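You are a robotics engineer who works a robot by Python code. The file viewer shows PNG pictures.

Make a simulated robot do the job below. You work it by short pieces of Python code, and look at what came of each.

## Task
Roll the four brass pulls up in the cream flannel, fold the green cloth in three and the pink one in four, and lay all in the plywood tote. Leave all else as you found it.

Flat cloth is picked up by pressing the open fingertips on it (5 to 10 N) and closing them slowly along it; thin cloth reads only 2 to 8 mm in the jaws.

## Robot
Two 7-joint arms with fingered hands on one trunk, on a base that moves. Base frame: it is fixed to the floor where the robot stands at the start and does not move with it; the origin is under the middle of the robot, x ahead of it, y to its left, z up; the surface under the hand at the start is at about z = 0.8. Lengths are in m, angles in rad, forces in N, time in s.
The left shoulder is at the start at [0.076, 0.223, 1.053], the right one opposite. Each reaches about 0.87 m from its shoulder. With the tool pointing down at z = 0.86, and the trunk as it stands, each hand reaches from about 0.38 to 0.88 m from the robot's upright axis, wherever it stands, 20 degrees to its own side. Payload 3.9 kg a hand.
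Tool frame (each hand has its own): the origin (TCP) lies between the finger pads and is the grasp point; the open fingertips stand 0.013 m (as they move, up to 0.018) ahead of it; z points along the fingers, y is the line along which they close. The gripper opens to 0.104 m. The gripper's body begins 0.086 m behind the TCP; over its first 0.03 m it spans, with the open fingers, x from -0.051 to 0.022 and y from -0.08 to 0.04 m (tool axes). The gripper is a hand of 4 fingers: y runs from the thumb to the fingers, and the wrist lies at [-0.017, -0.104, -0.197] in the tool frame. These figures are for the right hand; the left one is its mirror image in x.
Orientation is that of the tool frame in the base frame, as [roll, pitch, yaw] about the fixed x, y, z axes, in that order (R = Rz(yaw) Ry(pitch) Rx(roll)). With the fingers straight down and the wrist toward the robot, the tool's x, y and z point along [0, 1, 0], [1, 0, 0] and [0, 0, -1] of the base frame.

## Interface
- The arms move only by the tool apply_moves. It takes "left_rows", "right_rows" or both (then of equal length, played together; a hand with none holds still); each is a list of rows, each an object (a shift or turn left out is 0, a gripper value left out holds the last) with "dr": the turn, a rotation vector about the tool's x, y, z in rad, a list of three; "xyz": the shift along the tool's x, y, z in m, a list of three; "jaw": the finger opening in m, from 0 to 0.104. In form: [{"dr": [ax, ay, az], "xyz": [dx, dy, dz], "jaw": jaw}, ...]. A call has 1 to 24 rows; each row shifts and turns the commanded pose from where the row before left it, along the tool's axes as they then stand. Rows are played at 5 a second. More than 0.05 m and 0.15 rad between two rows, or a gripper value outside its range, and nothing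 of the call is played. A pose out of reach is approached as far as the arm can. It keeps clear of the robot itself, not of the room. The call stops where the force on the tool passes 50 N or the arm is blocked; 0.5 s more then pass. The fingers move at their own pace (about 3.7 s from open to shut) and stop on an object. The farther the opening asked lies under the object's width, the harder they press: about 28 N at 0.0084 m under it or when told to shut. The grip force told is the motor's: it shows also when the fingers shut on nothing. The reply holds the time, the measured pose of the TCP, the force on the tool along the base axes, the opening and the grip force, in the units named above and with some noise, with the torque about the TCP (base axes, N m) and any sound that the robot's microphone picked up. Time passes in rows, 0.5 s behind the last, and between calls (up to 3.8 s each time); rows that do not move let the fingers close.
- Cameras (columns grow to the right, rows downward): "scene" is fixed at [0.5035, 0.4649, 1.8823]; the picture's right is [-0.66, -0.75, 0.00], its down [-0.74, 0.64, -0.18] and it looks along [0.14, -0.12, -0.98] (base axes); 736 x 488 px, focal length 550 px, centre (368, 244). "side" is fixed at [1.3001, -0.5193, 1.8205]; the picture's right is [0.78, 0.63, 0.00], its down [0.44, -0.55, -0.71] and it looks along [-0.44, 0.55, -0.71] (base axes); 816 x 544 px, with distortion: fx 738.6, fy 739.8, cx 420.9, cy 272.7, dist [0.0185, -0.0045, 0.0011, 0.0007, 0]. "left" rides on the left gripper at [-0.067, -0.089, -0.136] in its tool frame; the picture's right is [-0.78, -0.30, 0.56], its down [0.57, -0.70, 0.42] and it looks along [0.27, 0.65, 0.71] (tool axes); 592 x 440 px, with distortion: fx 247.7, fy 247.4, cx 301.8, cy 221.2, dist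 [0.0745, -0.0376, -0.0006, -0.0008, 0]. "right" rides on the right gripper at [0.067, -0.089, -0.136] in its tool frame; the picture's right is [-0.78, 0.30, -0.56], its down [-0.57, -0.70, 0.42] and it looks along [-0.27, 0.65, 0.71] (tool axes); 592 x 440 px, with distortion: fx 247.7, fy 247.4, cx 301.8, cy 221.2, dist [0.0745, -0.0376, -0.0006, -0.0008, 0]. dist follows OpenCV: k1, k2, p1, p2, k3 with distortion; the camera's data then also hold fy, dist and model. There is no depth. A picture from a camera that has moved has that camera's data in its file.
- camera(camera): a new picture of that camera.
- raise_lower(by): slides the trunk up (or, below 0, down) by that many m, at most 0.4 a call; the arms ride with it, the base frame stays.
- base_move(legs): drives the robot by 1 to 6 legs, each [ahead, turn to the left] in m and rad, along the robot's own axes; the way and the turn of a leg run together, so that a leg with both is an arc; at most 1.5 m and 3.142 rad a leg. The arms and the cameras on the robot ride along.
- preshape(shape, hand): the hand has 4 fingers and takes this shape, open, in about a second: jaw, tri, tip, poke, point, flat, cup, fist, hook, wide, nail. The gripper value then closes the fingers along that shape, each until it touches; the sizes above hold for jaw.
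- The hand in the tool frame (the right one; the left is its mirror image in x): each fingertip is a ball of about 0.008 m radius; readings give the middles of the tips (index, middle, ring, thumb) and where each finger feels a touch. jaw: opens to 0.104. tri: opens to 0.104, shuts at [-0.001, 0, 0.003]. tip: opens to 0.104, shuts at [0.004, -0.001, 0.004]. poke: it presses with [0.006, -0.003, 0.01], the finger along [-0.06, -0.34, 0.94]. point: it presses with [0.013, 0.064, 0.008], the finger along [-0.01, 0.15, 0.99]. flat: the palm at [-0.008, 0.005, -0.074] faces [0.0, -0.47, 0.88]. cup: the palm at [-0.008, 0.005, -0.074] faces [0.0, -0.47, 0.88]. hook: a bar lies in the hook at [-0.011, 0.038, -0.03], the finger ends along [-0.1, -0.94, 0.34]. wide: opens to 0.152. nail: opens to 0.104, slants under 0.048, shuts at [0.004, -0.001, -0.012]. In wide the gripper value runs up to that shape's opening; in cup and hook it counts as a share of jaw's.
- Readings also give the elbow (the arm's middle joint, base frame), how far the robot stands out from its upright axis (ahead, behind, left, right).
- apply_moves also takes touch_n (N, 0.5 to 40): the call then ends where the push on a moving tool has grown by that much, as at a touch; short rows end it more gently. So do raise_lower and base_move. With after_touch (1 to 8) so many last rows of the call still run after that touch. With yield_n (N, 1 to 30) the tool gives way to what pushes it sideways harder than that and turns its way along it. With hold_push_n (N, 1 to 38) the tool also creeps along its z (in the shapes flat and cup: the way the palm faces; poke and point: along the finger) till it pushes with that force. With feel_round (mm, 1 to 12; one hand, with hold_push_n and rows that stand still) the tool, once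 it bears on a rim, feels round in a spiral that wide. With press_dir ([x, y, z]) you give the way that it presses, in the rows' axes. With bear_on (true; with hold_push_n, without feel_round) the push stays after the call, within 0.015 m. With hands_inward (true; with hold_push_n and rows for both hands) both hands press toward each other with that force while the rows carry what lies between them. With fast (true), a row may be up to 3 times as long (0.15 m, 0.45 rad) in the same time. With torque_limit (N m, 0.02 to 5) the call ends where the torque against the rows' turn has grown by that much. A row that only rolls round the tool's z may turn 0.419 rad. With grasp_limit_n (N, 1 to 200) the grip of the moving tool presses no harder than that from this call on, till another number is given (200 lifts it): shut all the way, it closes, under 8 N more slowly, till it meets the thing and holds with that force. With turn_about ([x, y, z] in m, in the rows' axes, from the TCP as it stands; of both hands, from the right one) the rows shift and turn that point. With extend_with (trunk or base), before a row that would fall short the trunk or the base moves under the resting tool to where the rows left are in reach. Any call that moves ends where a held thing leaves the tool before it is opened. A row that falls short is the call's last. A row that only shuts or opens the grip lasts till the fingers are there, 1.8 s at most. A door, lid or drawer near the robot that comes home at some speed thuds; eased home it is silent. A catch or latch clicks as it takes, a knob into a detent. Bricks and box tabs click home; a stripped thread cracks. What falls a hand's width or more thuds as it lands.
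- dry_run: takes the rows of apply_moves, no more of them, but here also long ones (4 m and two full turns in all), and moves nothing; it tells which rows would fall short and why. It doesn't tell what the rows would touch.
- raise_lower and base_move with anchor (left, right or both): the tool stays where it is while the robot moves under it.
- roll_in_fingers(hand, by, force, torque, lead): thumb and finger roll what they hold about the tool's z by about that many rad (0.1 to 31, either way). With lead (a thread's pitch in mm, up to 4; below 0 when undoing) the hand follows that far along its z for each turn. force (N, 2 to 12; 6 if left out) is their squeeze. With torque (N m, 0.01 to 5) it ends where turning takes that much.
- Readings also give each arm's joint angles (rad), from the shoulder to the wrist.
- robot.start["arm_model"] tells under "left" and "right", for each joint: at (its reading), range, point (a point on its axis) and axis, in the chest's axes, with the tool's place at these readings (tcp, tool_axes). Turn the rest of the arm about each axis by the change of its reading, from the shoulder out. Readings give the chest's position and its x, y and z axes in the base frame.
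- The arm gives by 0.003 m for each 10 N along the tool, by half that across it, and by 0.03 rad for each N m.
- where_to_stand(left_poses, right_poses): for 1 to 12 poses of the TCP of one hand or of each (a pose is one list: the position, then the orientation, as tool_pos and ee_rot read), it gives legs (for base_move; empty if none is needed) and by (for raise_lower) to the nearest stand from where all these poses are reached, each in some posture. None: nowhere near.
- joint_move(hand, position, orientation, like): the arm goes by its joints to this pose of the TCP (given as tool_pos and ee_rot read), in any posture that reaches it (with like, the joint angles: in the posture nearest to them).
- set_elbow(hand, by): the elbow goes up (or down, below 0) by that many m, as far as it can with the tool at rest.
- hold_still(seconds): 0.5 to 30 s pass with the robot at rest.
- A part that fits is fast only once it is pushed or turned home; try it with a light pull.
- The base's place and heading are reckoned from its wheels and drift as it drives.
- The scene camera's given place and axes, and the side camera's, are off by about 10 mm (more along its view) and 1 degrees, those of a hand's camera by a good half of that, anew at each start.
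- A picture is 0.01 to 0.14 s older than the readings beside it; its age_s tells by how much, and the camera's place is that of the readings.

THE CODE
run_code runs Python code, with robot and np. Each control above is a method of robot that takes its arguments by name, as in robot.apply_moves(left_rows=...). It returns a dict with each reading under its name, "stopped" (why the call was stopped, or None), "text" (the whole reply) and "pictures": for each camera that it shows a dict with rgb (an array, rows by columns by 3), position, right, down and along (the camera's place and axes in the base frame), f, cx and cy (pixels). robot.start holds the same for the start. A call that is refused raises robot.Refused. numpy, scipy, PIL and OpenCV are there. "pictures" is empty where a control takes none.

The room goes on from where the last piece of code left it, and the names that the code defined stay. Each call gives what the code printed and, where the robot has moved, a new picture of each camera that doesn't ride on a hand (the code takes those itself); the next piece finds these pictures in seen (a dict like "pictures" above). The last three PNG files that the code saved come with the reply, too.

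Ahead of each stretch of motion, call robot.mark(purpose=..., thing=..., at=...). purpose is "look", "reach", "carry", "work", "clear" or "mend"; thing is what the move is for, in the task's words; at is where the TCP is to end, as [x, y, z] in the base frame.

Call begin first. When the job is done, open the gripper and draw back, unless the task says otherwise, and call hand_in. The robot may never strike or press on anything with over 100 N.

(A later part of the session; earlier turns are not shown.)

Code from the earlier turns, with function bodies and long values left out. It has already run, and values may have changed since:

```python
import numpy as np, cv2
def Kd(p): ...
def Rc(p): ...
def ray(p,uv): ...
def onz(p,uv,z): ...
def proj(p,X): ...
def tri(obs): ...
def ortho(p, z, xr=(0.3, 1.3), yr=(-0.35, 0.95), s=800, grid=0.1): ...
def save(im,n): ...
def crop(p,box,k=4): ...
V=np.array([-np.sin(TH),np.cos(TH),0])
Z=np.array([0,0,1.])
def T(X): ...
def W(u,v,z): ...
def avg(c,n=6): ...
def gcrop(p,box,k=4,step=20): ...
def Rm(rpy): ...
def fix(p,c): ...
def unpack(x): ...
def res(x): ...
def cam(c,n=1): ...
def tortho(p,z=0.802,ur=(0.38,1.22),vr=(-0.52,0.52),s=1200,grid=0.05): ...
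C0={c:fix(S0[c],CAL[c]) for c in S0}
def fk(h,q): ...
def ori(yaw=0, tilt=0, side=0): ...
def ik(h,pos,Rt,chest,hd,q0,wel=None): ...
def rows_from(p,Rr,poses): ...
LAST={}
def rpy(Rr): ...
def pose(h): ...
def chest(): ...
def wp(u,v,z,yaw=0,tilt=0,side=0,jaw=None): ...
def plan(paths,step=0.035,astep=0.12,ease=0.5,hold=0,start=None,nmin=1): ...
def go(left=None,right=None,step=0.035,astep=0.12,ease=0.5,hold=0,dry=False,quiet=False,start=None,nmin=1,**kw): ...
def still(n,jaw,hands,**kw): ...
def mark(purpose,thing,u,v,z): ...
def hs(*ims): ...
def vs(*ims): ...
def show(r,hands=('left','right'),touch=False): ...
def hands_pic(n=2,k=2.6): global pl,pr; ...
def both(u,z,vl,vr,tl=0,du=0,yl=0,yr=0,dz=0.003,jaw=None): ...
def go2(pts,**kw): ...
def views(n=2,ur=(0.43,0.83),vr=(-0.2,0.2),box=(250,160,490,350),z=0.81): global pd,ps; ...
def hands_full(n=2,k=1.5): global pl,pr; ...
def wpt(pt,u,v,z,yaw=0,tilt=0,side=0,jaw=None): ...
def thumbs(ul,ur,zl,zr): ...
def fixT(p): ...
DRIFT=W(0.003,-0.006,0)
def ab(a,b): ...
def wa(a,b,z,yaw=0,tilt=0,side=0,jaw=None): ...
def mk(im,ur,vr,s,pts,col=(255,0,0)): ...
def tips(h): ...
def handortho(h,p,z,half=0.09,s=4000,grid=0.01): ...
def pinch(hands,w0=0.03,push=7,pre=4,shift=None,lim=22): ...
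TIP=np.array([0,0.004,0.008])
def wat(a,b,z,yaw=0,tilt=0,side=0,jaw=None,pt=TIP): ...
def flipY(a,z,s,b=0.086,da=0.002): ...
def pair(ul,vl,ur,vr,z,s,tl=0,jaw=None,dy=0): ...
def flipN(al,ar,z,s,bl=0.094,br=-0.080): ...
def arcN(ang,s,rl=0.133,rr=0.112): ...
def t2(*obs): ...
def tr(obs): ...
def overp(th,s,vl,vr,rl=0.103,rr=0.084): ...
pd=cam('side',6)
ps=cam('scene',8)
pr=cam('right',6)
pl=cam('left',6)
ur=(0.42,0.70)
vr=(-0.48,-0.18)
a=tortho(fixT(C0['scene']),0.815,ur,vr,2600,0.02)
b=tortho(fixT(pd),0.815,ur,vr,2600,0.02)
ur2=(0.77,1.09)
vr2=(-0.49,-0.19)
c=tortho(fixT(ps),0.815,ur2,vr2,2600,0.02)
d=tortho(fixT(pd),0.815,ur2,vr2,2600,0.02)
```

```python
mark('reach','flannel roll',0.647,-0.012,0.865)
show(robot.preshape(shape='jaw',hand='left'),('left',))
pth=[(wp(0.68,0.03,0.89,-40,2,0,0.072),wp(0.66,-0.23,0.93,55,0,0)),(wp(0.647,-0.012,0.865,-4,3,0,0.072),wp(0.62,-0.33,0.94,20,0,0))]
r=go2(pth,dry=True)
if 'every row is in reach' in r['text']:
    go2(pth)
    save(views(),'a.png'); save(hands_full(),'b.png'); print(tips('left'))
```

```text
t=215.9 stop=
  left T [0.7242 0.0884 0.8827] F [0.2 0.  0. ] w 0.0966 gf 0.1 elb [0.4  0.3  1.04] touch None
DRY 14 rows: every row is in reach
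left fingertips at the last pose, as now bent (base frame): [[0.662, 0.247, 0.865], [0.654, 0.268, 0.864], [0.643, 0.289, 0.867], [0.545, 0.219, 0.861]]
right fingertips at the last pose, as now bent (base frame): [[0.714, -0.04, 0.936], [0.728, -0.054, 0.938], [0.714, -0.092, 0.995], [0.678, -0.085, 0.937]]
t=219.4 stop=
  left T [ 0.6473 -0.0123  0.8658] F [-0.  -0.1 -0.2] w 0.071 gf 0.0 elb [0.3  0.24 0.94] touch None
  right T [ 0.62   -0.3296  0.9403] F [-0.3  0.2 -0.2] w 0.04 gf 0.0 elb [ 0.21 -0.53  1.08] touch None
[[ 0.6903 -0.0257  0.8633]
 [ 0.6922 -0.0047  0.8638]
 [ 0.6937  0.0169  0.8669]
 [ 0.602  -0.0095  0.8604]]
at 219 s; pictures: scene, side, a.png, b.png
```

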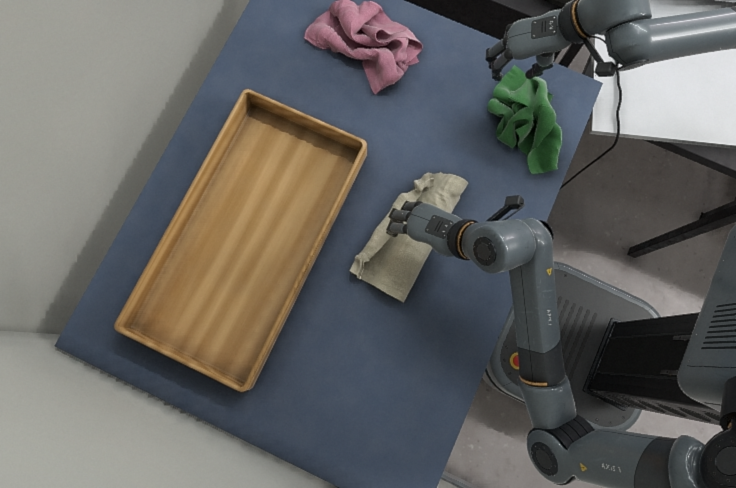

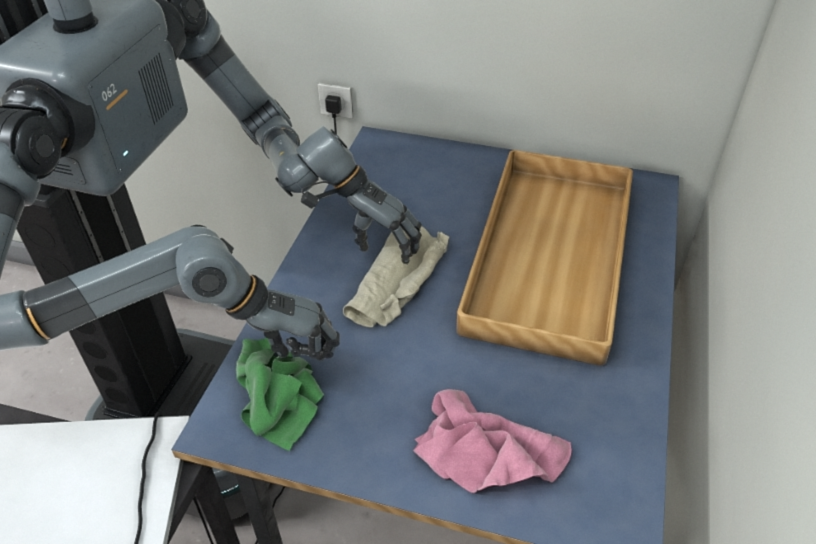

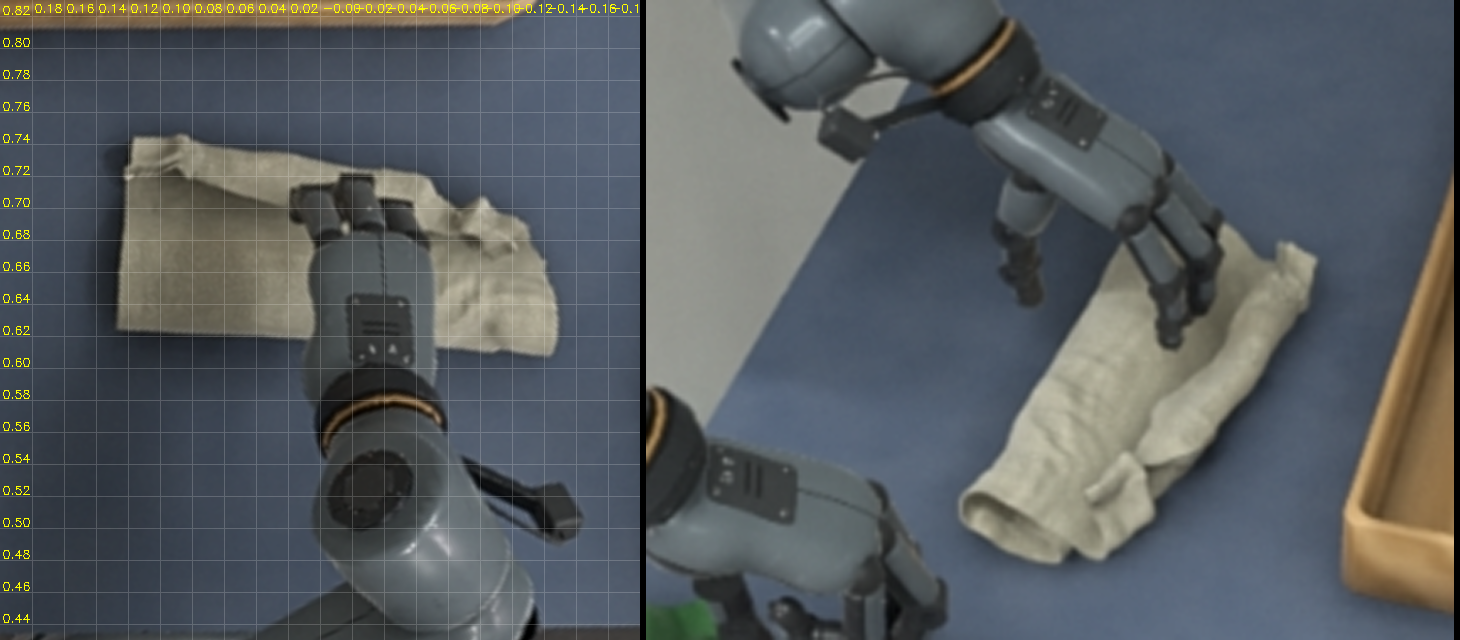

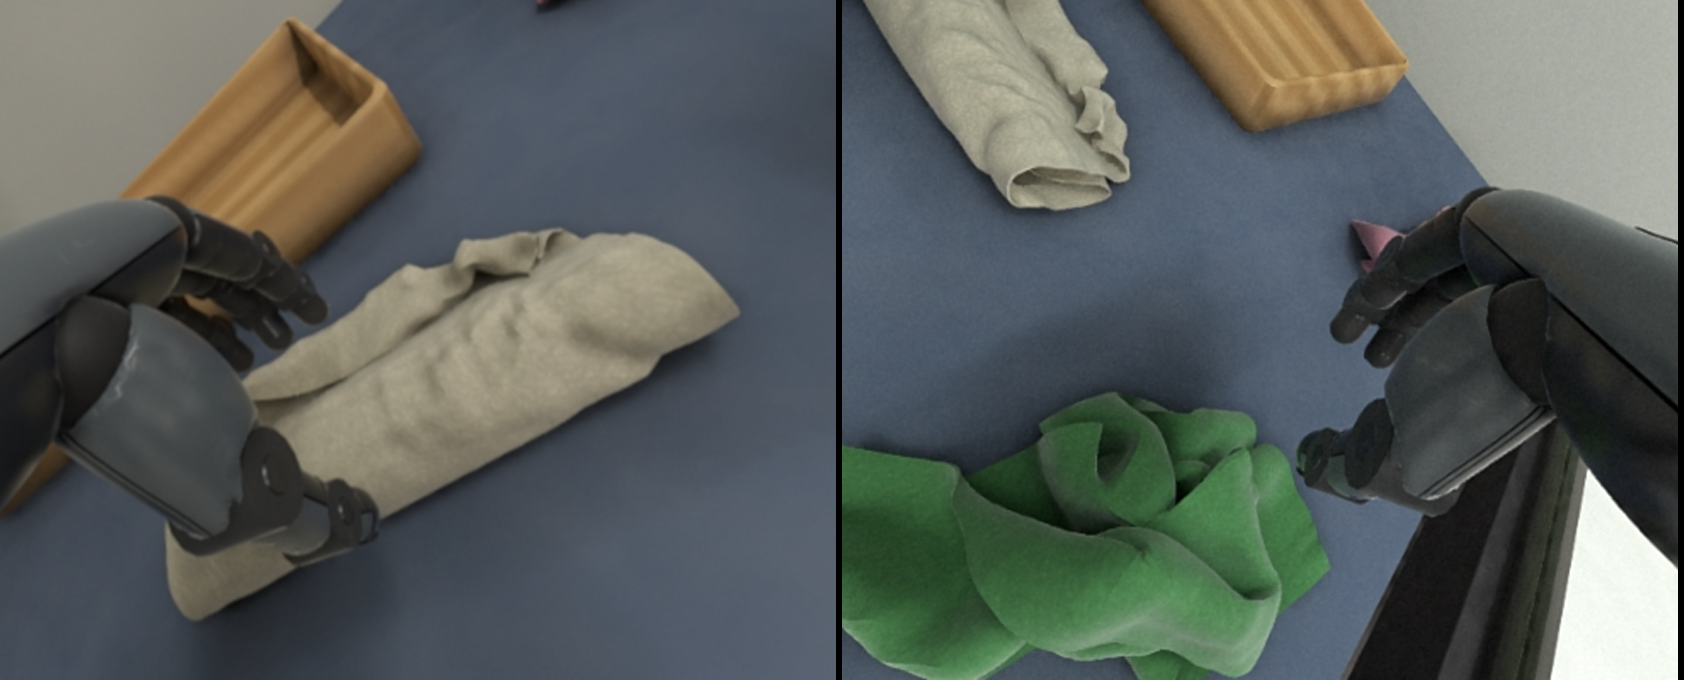

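```python
mark('reach','flannel roll',0.648,-0.012,0.8155)
go(left=[wp(0.648,-0.012,0.84,-4,3,0,0.067)],step=0.02,quiet=True)
r=go(left=[wp(0.648,-0.012,0.8155,-4,3,0,0.067)],step=0.006,touch_n=5,ease=0)
print(tips('left')); print(LAST['left_touch'])
pl=cam('left',4); pr=cam('right',4); pd=cam('side',4)
save(hs(crop(pl,(170,140,560,420),2.4),crop(pd,(330,200,470,340),4.8)),'a.png'); save(crop(pr,(0,0,250,200),4),'b.png')
```

```text
t=221.5 stop=
  left T [ 0.6479 -0.0121  0.8155] F [-0.1 -0.1  0. ] w 0.0666 gf 0.0 elb [0.29 0.24 0.93] touch None
[[ 0.6881 -0.0257  0.8132]
 [ 0.6902 -0.0036  0.8138]
 [ 0.6912  0.0182  0.8165]
 [ 0.6068 -0.0098  0.8105]]
[[-0.0122, 0.0129, 0.0135], None, None, None]
at 222 s; pictures: scene, side, a.png, b.png
```

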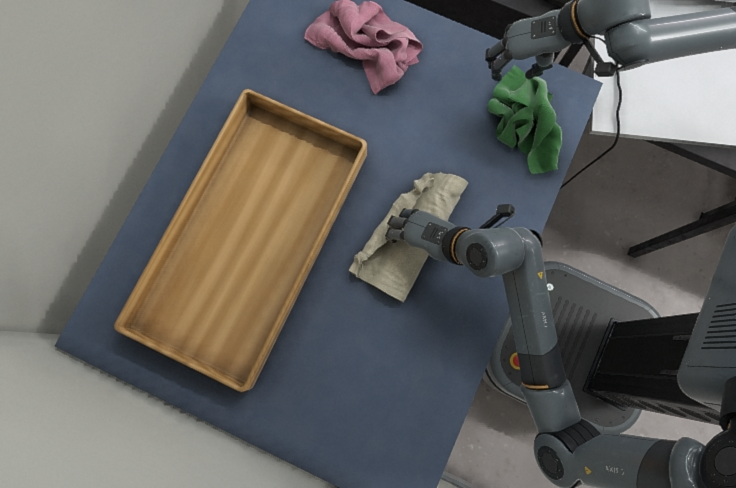

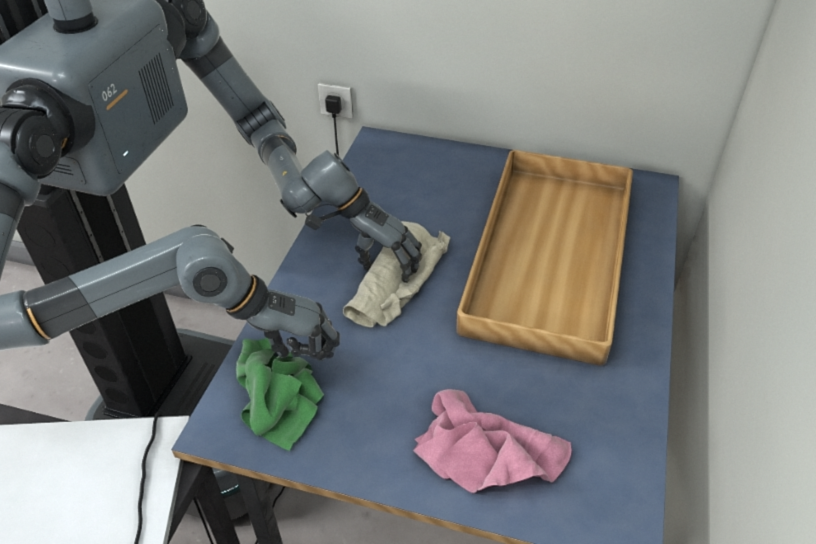

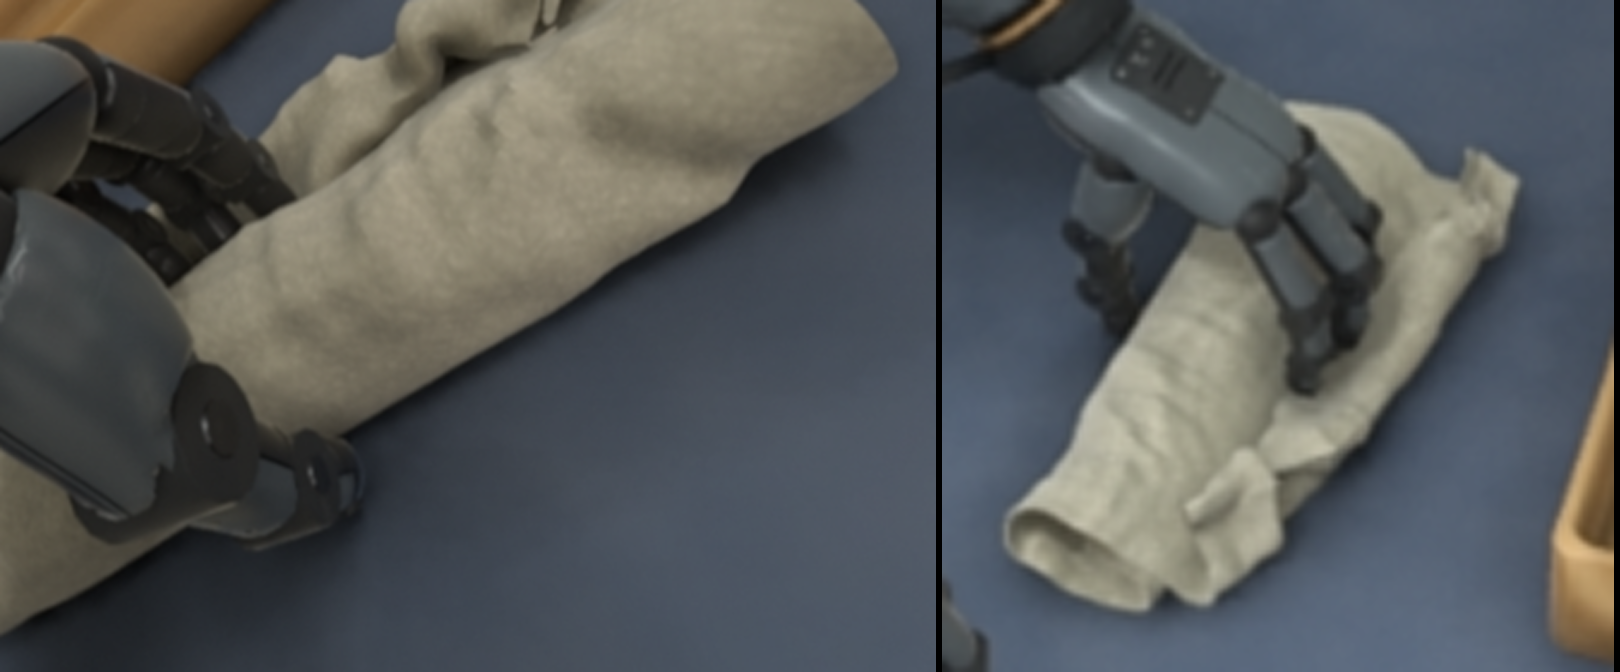

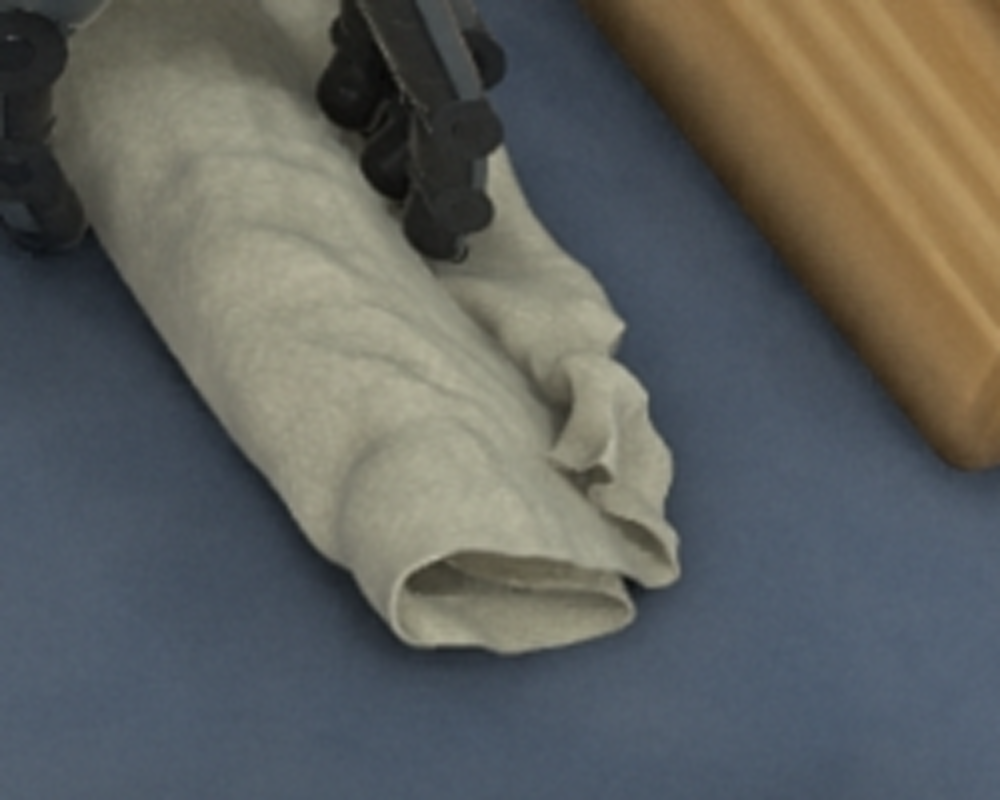

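```python
p1=wp(0.6495,-0.012,0.8145,-4,1.5,0)
rows=rows_from(*pose('left'),[(p1[0],p1[1],0.060)])
rows+=[{'jaw':j} for j in (0.055,0.050,0.046,0.042,0.038,0.034,0.030,0.030)]
r=show(robot.apply_moves(left_rows=rows,grasp_limit_n=12),('left',),touch=True)
print(tips('left'))
pl=cam('left',4); pr=cam('right',4); pd=cam('side',4)
save(hs(crop(pl,(170,140,560,420),2.4),crop(pd,(330,200,470,340),4.8)),'a.png'); save(crop(pr,(0,0,250,200),4),'b.png')
```

```text
t=223.9 stop=
  left T [ 0.65   -0.0122  0.8151] F [ 0.3 -0.1  1. ] w 0.044 gf 12.0 elb [0.29 0.24 0.93] touch [None, None, None, [-0.0005, -0.0212, 0.0037]]
[[ 0.6808 -0.0241  0.8123]
 [ 0.6833 -0.0034  0.8124]
 [ 0.6836  0.0177  0.8154]
 [ 0.6208 -0.0102  0.8106]]
at 224 s; pictures: scene, side, a.png, b.png
```

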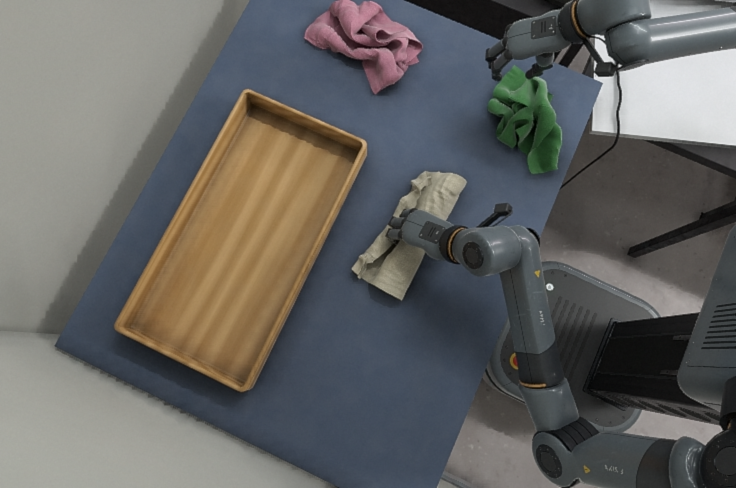

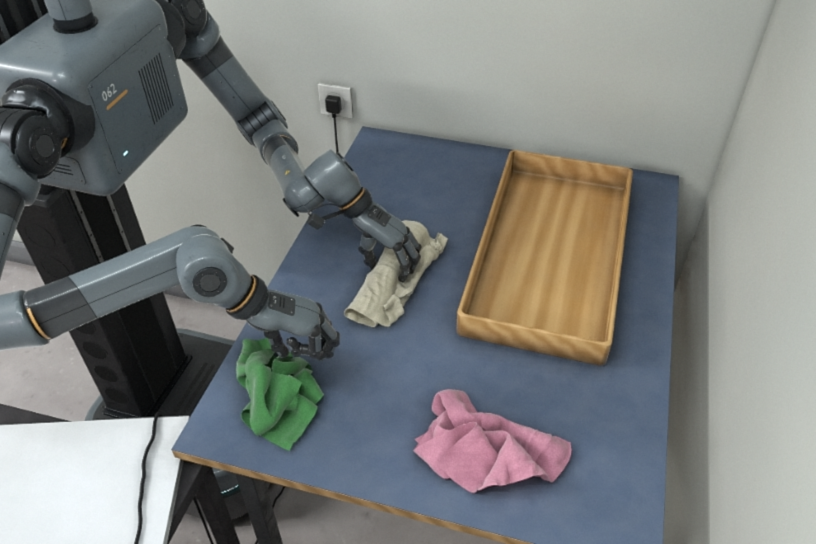

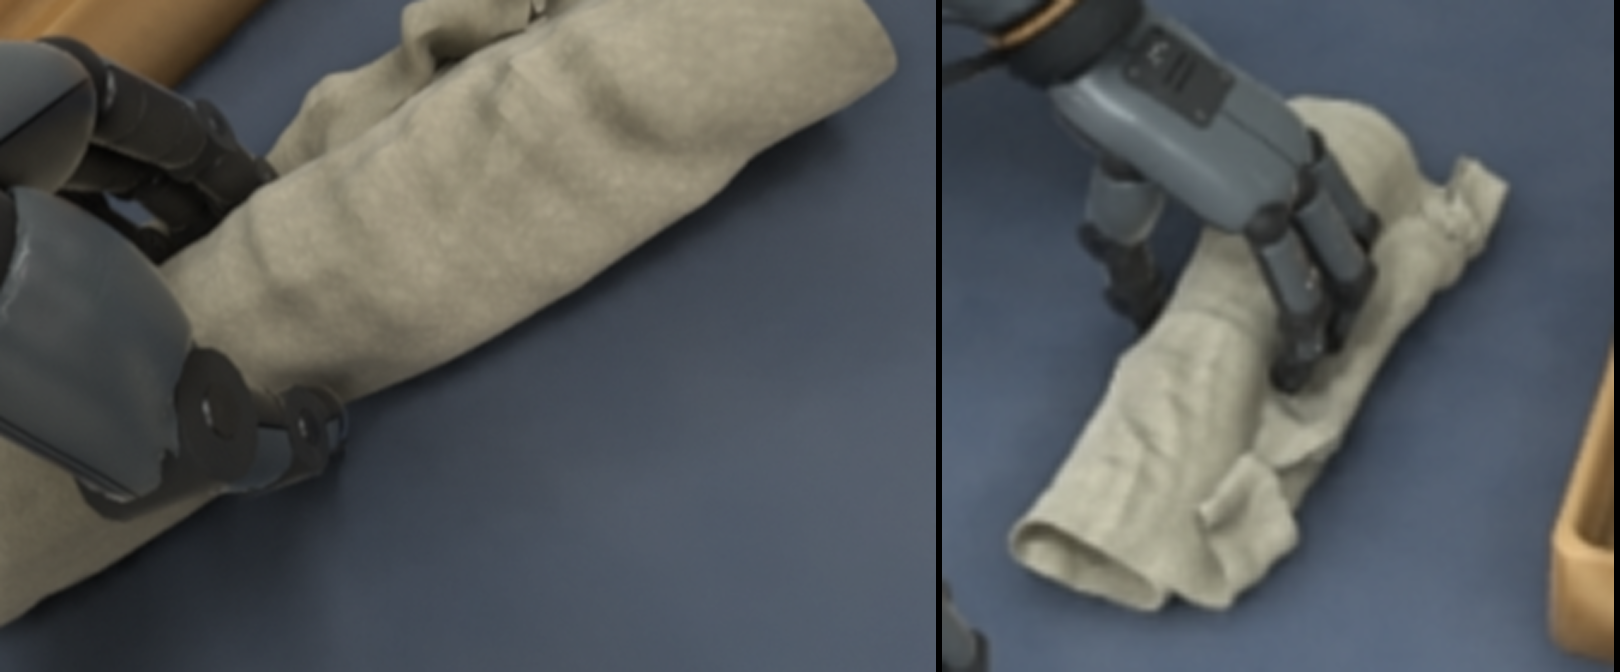

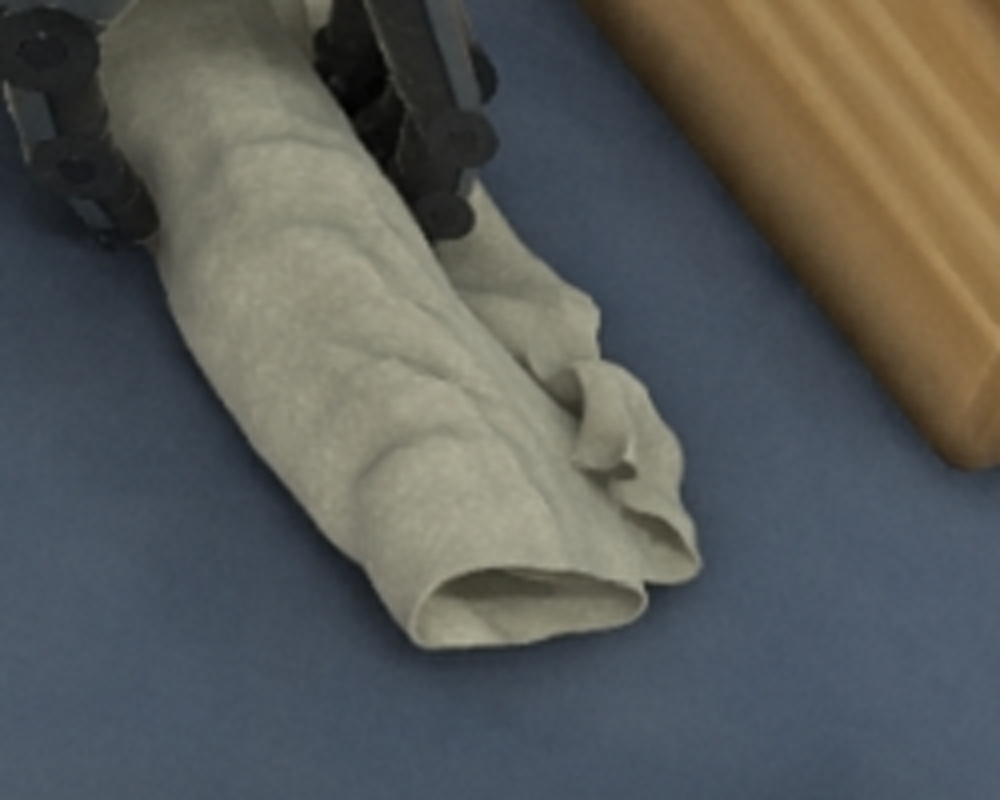

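```python
mark('carry','flannel roll',0.67,-0.008,0.915)
r=go(left=[wp(0.650,-0.012,0.83,-4,1.5,0),wp(0.655,-0.011,0.87,-3,1.5,0),wp(0.67,-0.008,0.915,-2,1.5,0)],step=[0.005,0.012,0.018],hold=2,grasp_limit_n=14)
print(tips('left'),LAST['left_touch'],LAST['left_wrist_torque'])
pl=cam('left',4); pr=cam('right',4); pd=cam('side',4)
save(hs(crop(pl,(170,140,560,420),2.4),crop(pd,(330,150,490,320),3.95)),'a.png'); save(crop(pr,(0,0,300,200),4),'b.png')
```

```text
t=226.6 stop=
  left T [ 0.6702 -0.0085  0.9144] F [ 0.1  0.  -3.6] w 0.044 gf 14.0 elb [0.33 0.22 0.95] touch ---x
[[ 0.7008 -0.0192  0.9113]
 [ 0.7013  0.0019  0.9108]
 [ 0.7027  0.0232  0.9155]
 [ 0.6409 -0.0077  0.91  ]] [None, None, None, [-0.0005, -0.0212, 0.0029]] [-0.01, 0.0, -0.02]
at 228 s; pictures: scene, side, a.png, b.png
```

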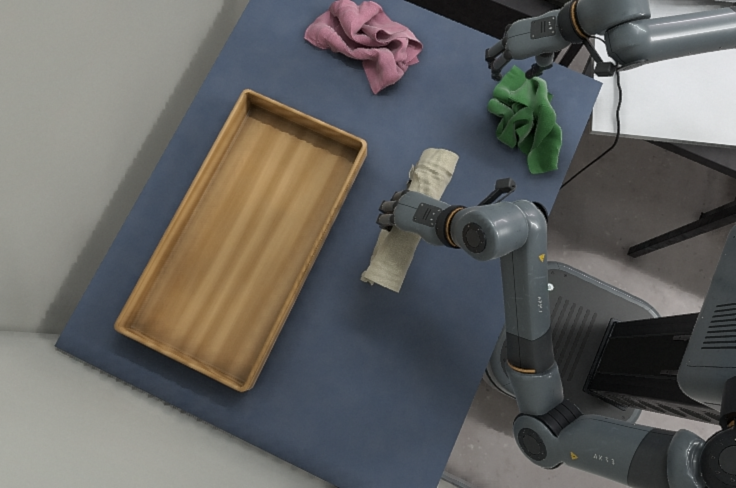

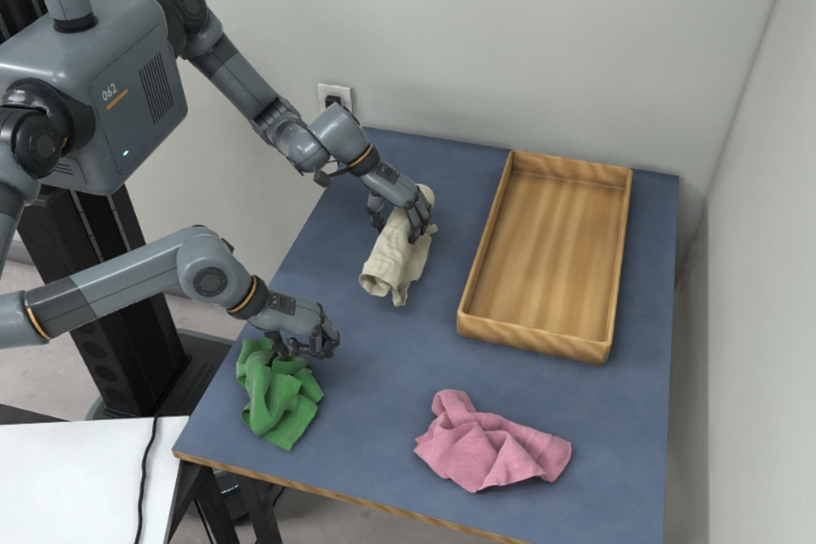

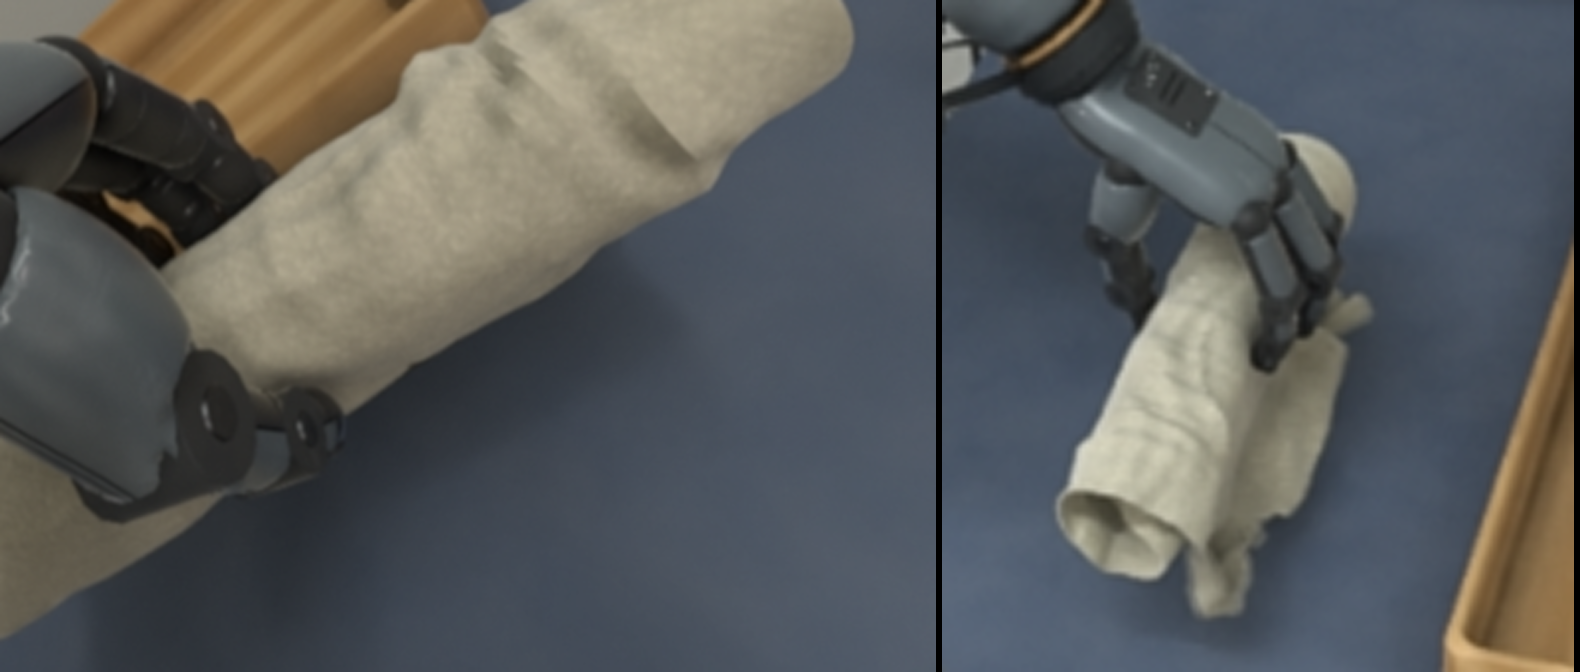

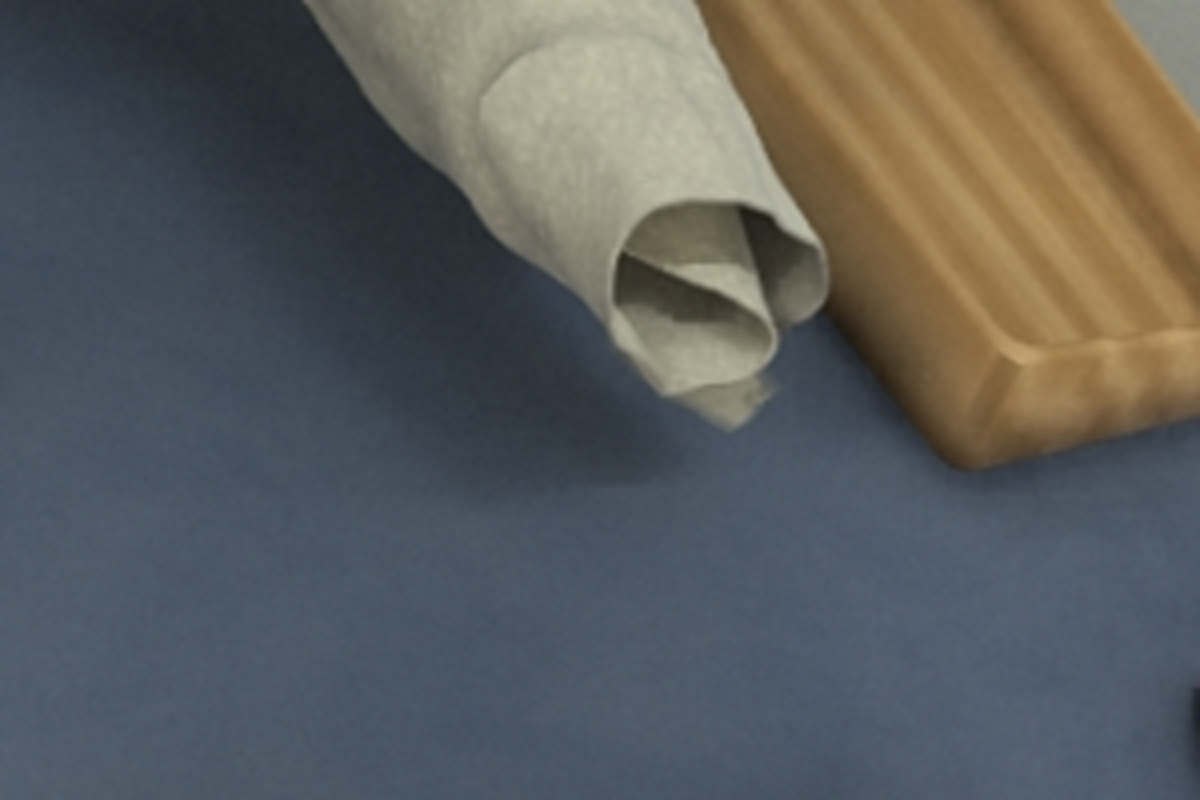

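```python
pd=cam('side',6); ps=cam('scene',6)
save(hs(crop(pd,(90,380,350,544),3.5),crop(ps,(470,150,690,440),1.98)),'a.png')
save(tortho(fixT(ps),0.856,(0.78,1.12),(-0.16,0.44),2200,0.02),'b.png')
for z in (0.15,0.25,0.3): print(z,[T(onz(ps,uv,z))[:2] for uv in [(530,266),(490,370),(545,262),(650,302)]])
print(onz(fixT(pd),(424,278),0.85), [ (z,T(onz(fixT(pd),(421,277),z))) for z in (0.83,0.85,0.87)])
```

```text
0.15 [array([ 0.296 , -0.2161]), array([0.2842, 0.1318]), array([ 0.2581, -0.2483]), array([-0.084 , -0.2721])]
0.25 [array([ 0.3166, -0.1897]), array([0.3055, 0.1379]), array([ 0.281, -0.22 ]), array([-0.0412, -0.2425])]
0.3 [array([ 0.3269, -0.1765]), array([0.3161, 0.1409]), array([ 0.2924, -0.2059]), array([-0.0198, -0.2276])]
[0.6991 0.2411 0.85  ] [(0.83, array([ 0.7264, -0.0272,  0.83  ])), (0.85, array([ 0.7319, -0.0464,  0.85  ])), (0.87, array([ 0.7373, -0.0656,  0.87  ]))]
at 229 s; pictures: a.png, b.png
```

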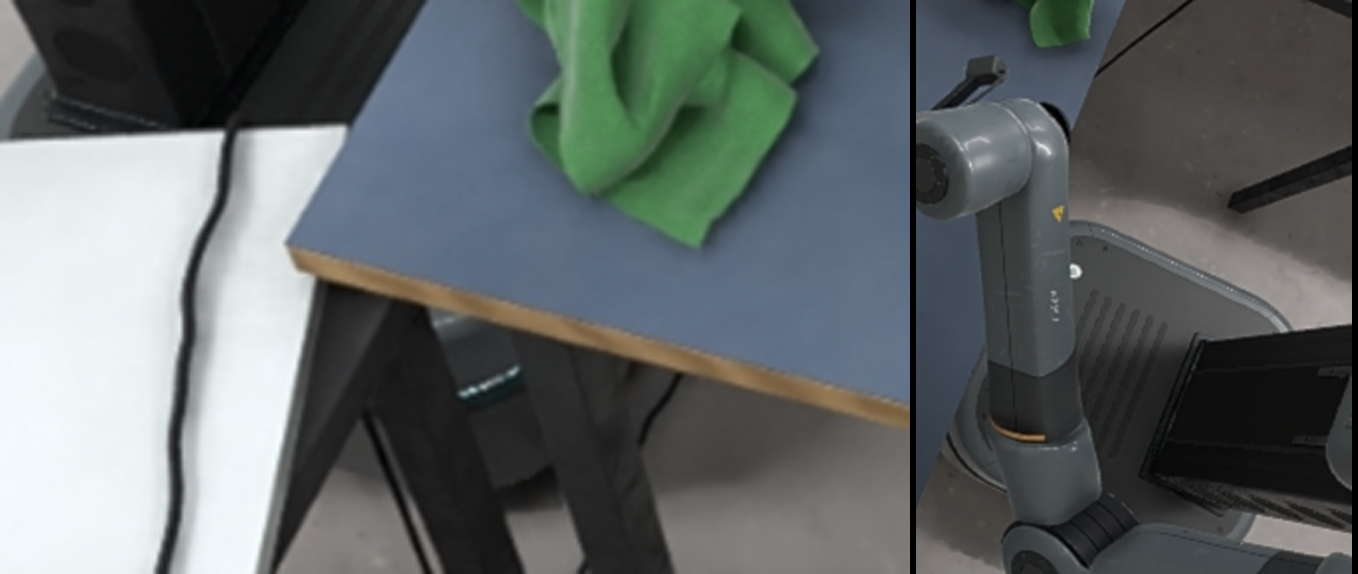

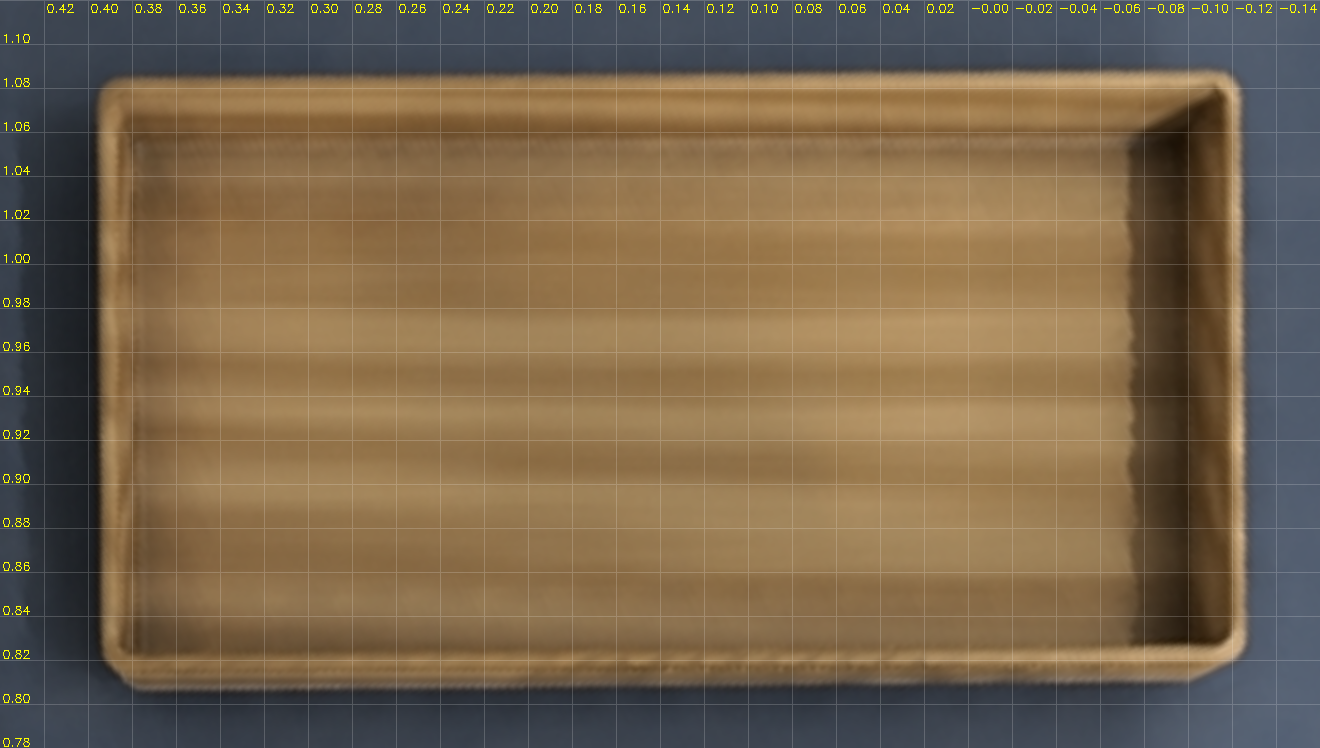

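```python
q0=np.array(LAST['left_joint angles']); ch,hd=chest(); print(ch,hd,q0)
for v in (0.035,0.24):
  for dz in (0,-0.08,-0.14):
    for tl in (10,15,20,25):
        best=None
        for u in np.arange(0.93,1.06,0.005):
            p_=wp(u,v,0.826,0,tl,0); q,e,pts=ik('left',p_[0],p_[1],ch+Z*dz,hd,q0)
            if e<0.0007: best=(round(u,3),T(pts[3]).round(2),T(pts[5]).round(2))
            else: break
        print(v,dz,tl,best)
```

```text
[ 0.1105 -0.0006  1.193 ] 0.382 [ 0.463  0.272 -0.66   1.909  0.035 -1.593  0.812]
0.035 0 10 None
0.035 0 15 (np.float64(0.935), array([0.45, 0.13, 1.09]), array([0.78, 0.05, 0.99]))
0.035 0 20 (np.float64(0.945), array([0.46, 0.13, 1.09]), array([0.78, 0.05, 0.98]))
0.035 0 25 (np.float64(0.95), array([0.45, 0.14, 1.08]), array([0.77, 0.05, 0.96]))
0.035 -0.08 10 (np.float64(0.95), array([0.47, 0.12, 1.06]), array([0.81, 0.05, 1.  ]))
0.035 -0.08 15 (np.float64(0.96), array([0.47, 0.12, 1.05]), array([0.81, 0.05, 0.99]))
0.035 -0.08 20 (np.float64(0.97), array([0.47, 0.13, 1.04]), array([0.8 , 0.05, 0.98]))
0.035 -0.08 25 (np.float64(0.98), array([0.47, 0.13, 1.04]), array([0.8 , 0.05, 0.96]))
0.035 -0.14 10 (np.float64(0.96), array([0.48, 0.12, 1.03]), array([0.82, 0.05, 1.  ]))
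0.035 -0.14 15 (np.float64(0.97), array([0.48, 0.12, 1.01]), array([0.82, 0.05, 0.99]))
0.035 -0.14 20 (np.float64(0.985), array([0.48, 0.12, 1.02]), array([0.82, 0.05, 0.98]))
0.035 -0.14 25 (np.float64(0.995), array([0.48, 0.12, 1.02]), array([0.82, 0.05, 0.96]))
0.24 0 10 (np.float64(0.935), array([0.46, 0.21, 1.11]), array([0.8 , 0.26, 1.  ]))
0.24 0 15 (np.float64(0.945), array([0.46, 0.21, 1.1 ]), array([0.79, 0.26, 0.99]))
0.24 0 20 (np.float64(0.95), array([0.45, 0.21, 1.08]), array([0.78, 0.26, 0.98]))
0.24 0 25 (np.float64(0.955), array([0.45, 0.2 , 1.07]), array([0.78, 0.26, 0.96]))
0.24 -0.08 10 (np.float64(0.955), array([0.47, 0.21, 1.05]), array([0.82, 0.26, 1.  ]))
0.24 -0.08 15 (np.float64(0.97), array([0.48, 0.21, 1.06]), array([0.82, 0.26, 0.99]))
0.24 -0.08 20 (np.float64(0.98), array([0.47, 0.21, 1.06]), array([0.81, 0.26, 0.98]))
0.24 -0.08 25 (np.float64(0.985), array([0.47, 0.21, 1.03]), array([0.81, 0.26, 0.96]))
0.24 -0.14 10 (np.float64(0.965), array([0.48, 0.21, 1.02]), array([0.83, 0.26, 1.  ]))
0.24 -0.14 15 (np.float64(0.98), array([0.48, 0.21, 1.03]), array([0.83, 0.26, 0.99]))
0.24 -0.14 20 (np.float64(0.99), array([0.48, 0.21, 1.01]), array([0.82, 0.26, 0.98]))
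0.24 -0.14 25 (np.float64(1.0), array([0.48, 0.21, 1.01]), array([0.82, 0.26, 0.96]))
at 229 s; pictures: none, as the robot has not moved
```

```python
print(DRIFT)
pl0=cam('left',4); pr0=cam('right',4); pd0=cam('side',4); ps0=cam('scene',4); P0={h:pose(h) for h in('left','right')}
mark('carry','flannel roll',0.67,-0.008,0.915)
r=show(robot.base_move(legs=[[0.042,-0.175]],anchor='both'))
print(r['robot x, y, heading'],r['chest position'],r['text'][-400:])
pl=cam('left',4); pr=cam('right',4)
for h,(a,b) in {'left':(pl0,pl),'right':(pr0,pr)}.items(): print(h,T(a['position']),T(b['position']))
ur=(0.72,0.92);vr=(-0.25,0.0)
save(vs(hs(tortho(pl0,0.802,ur,vr,2400,0.02),tortho(pl,0.802,ur,vr,2400,0.02)),hs(tortho(pr0,0.802,ur,vr,2400,0.02),tortho(pr,0.802,ur,vr,2400,0.02))),'a.png')
```

```text
[ 0.0051 -0.0044  0.    ]
t=231.6 stop=
  left T [ 0.6692 -0.0042  0.9142] F [ 0.1 -0.  -3.6] w 0.044 gf 14.1 elb [0.36 0.23 0.93] touch ---x
  right T [ 0.6218 -0.3266  0.9394] F [ 0.1 -0.3 -0.5] w 0.04 gf 0.1 elb [ 0.22 -0.53  1.06] touch None
[0.1499, 0.0156, 0.21] [0.1499, 0.0119, 1.1932] 42], [0.0001, -0.0287, 0.0028]]
right_joint angles: [0.311, 1.056, -0.431, 2.255, 0.897, -1.197, 0.386]
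right_elbow: [0.412, -0.4051, 1.0588]
trunk travel left (down, up): [-0.646, 0.294]
robot x, y, heading: [0.1499, 0.0156, 0.21]
stands out: [0.59, 0.24, 0.39, 0.54]
chest position: [0.1499, 0.0119, 1.1932]
chest axes: [[0.9776, 0.2103, -0.0009], [-0.2103, 0.9776, -0.0002], [0.0008, 0.0004, 1.0]]
left [ 0.5791 -0.0764  1.0429] [ 0.5788 -0.0732  1.0433]
right [ 0.518  -0.3036  1.074 ] [ 0.5196 -0.3001  1.074 ]
at 232 s; pictures: scene, side, a.png
```

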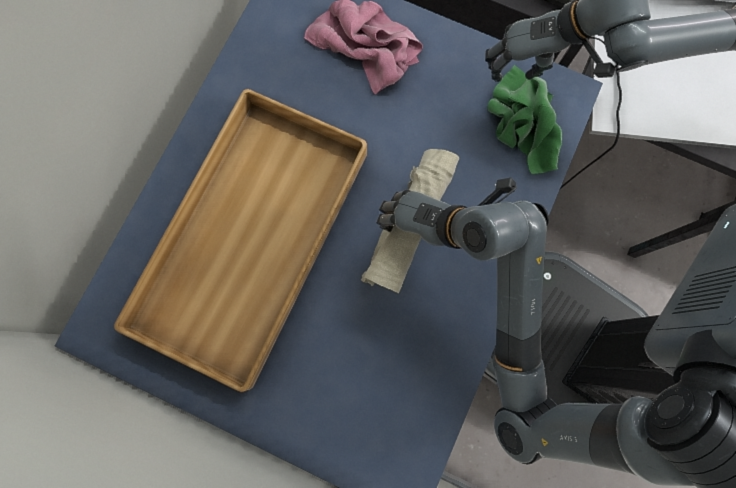

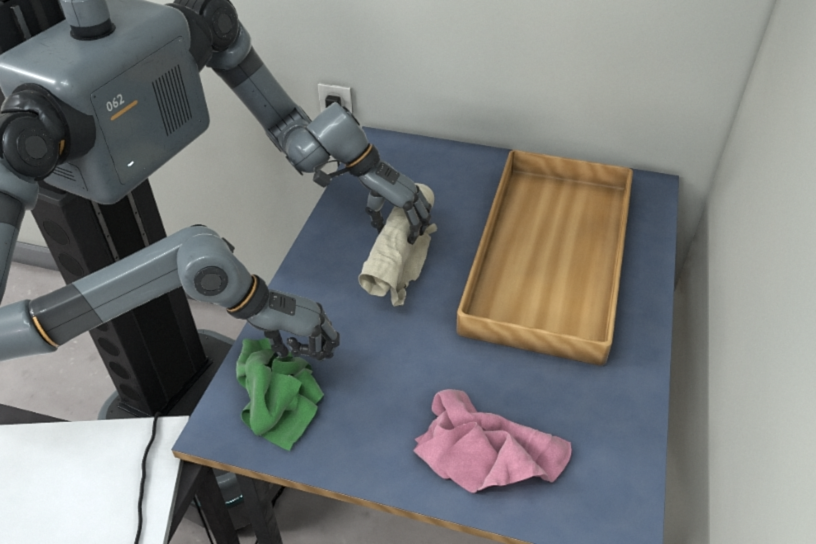

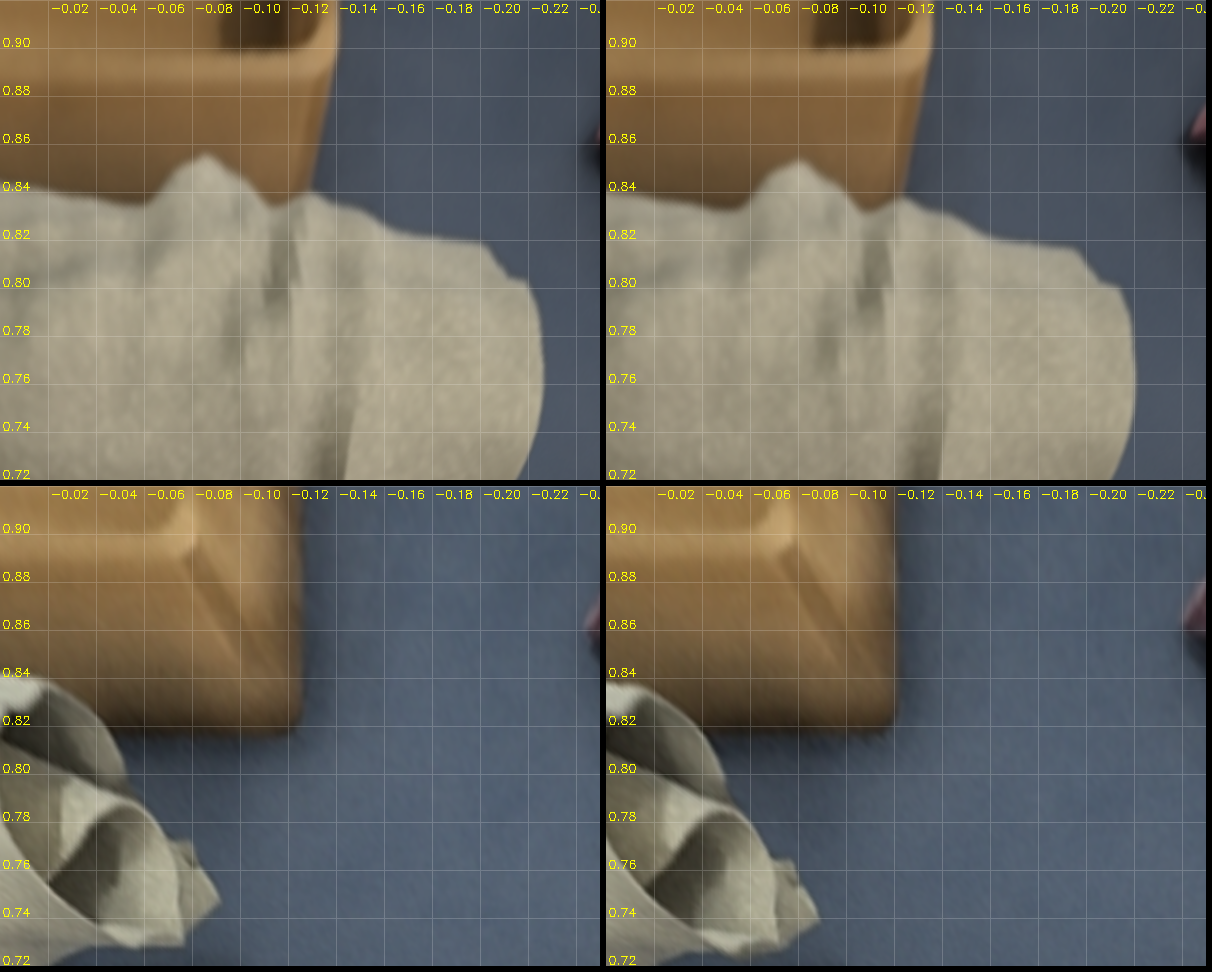

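```python
DRIFT=DRIFT+0.0042*V
ps=cam('scene',4); save(tortho(fixT(ps),0.92,(0.58,0.78),(-0.18,0.16),2500,0.02),'b.png')
p1=[wp(0.76,0.012,0.952,0,4,0),wp(0.86,0.034,0.945,0,8,0),wp(0.925,0.04,0.89,0,11,0)]
p2=[wp(0.952,0.04,0.86,0,12,0),wp(0.982,0.04,0.843,0,13,0),wp(1.010,0.04,0.834,0,14,0),wp(1.013,0.04,0.822,0,14,0)]
r=go(left=p1+p2,dry=True)
if 'every row is in reach' in r['text']:
    mark('carry','flannel roll',0.925,0.04,0.89)
    go(left=p1,step=0.024)
    pd=cam('side',4); ps=cam('scene',4); pl=cam('left',3)
    save(hs(crop(pd,(440,170,640,380),3.4),tortho(fixT(ps),0.89,(0.80,1.1),(-0.16,0.22),2380,0.02)),'a.png')
```

```text
DRY 14 rows: every row is in reach
left fingertips at the last pose, as now bent (base frame): [[0.951, 0.43, 0.826], [0.943, 0.45, 0.826], [0.934, 0.469, 0.83], [0.894, 0.417, 0.813]]
t=235.2 stop=
  left T [0.9249 0.0396 0.8908] F [-0.6  0.2 -3.7] w 0.044 gf 14.5 elb [0.47 0.2  1.  ] touch ---x
at 236 s; pictures: scene, side, b.png, a.png
```

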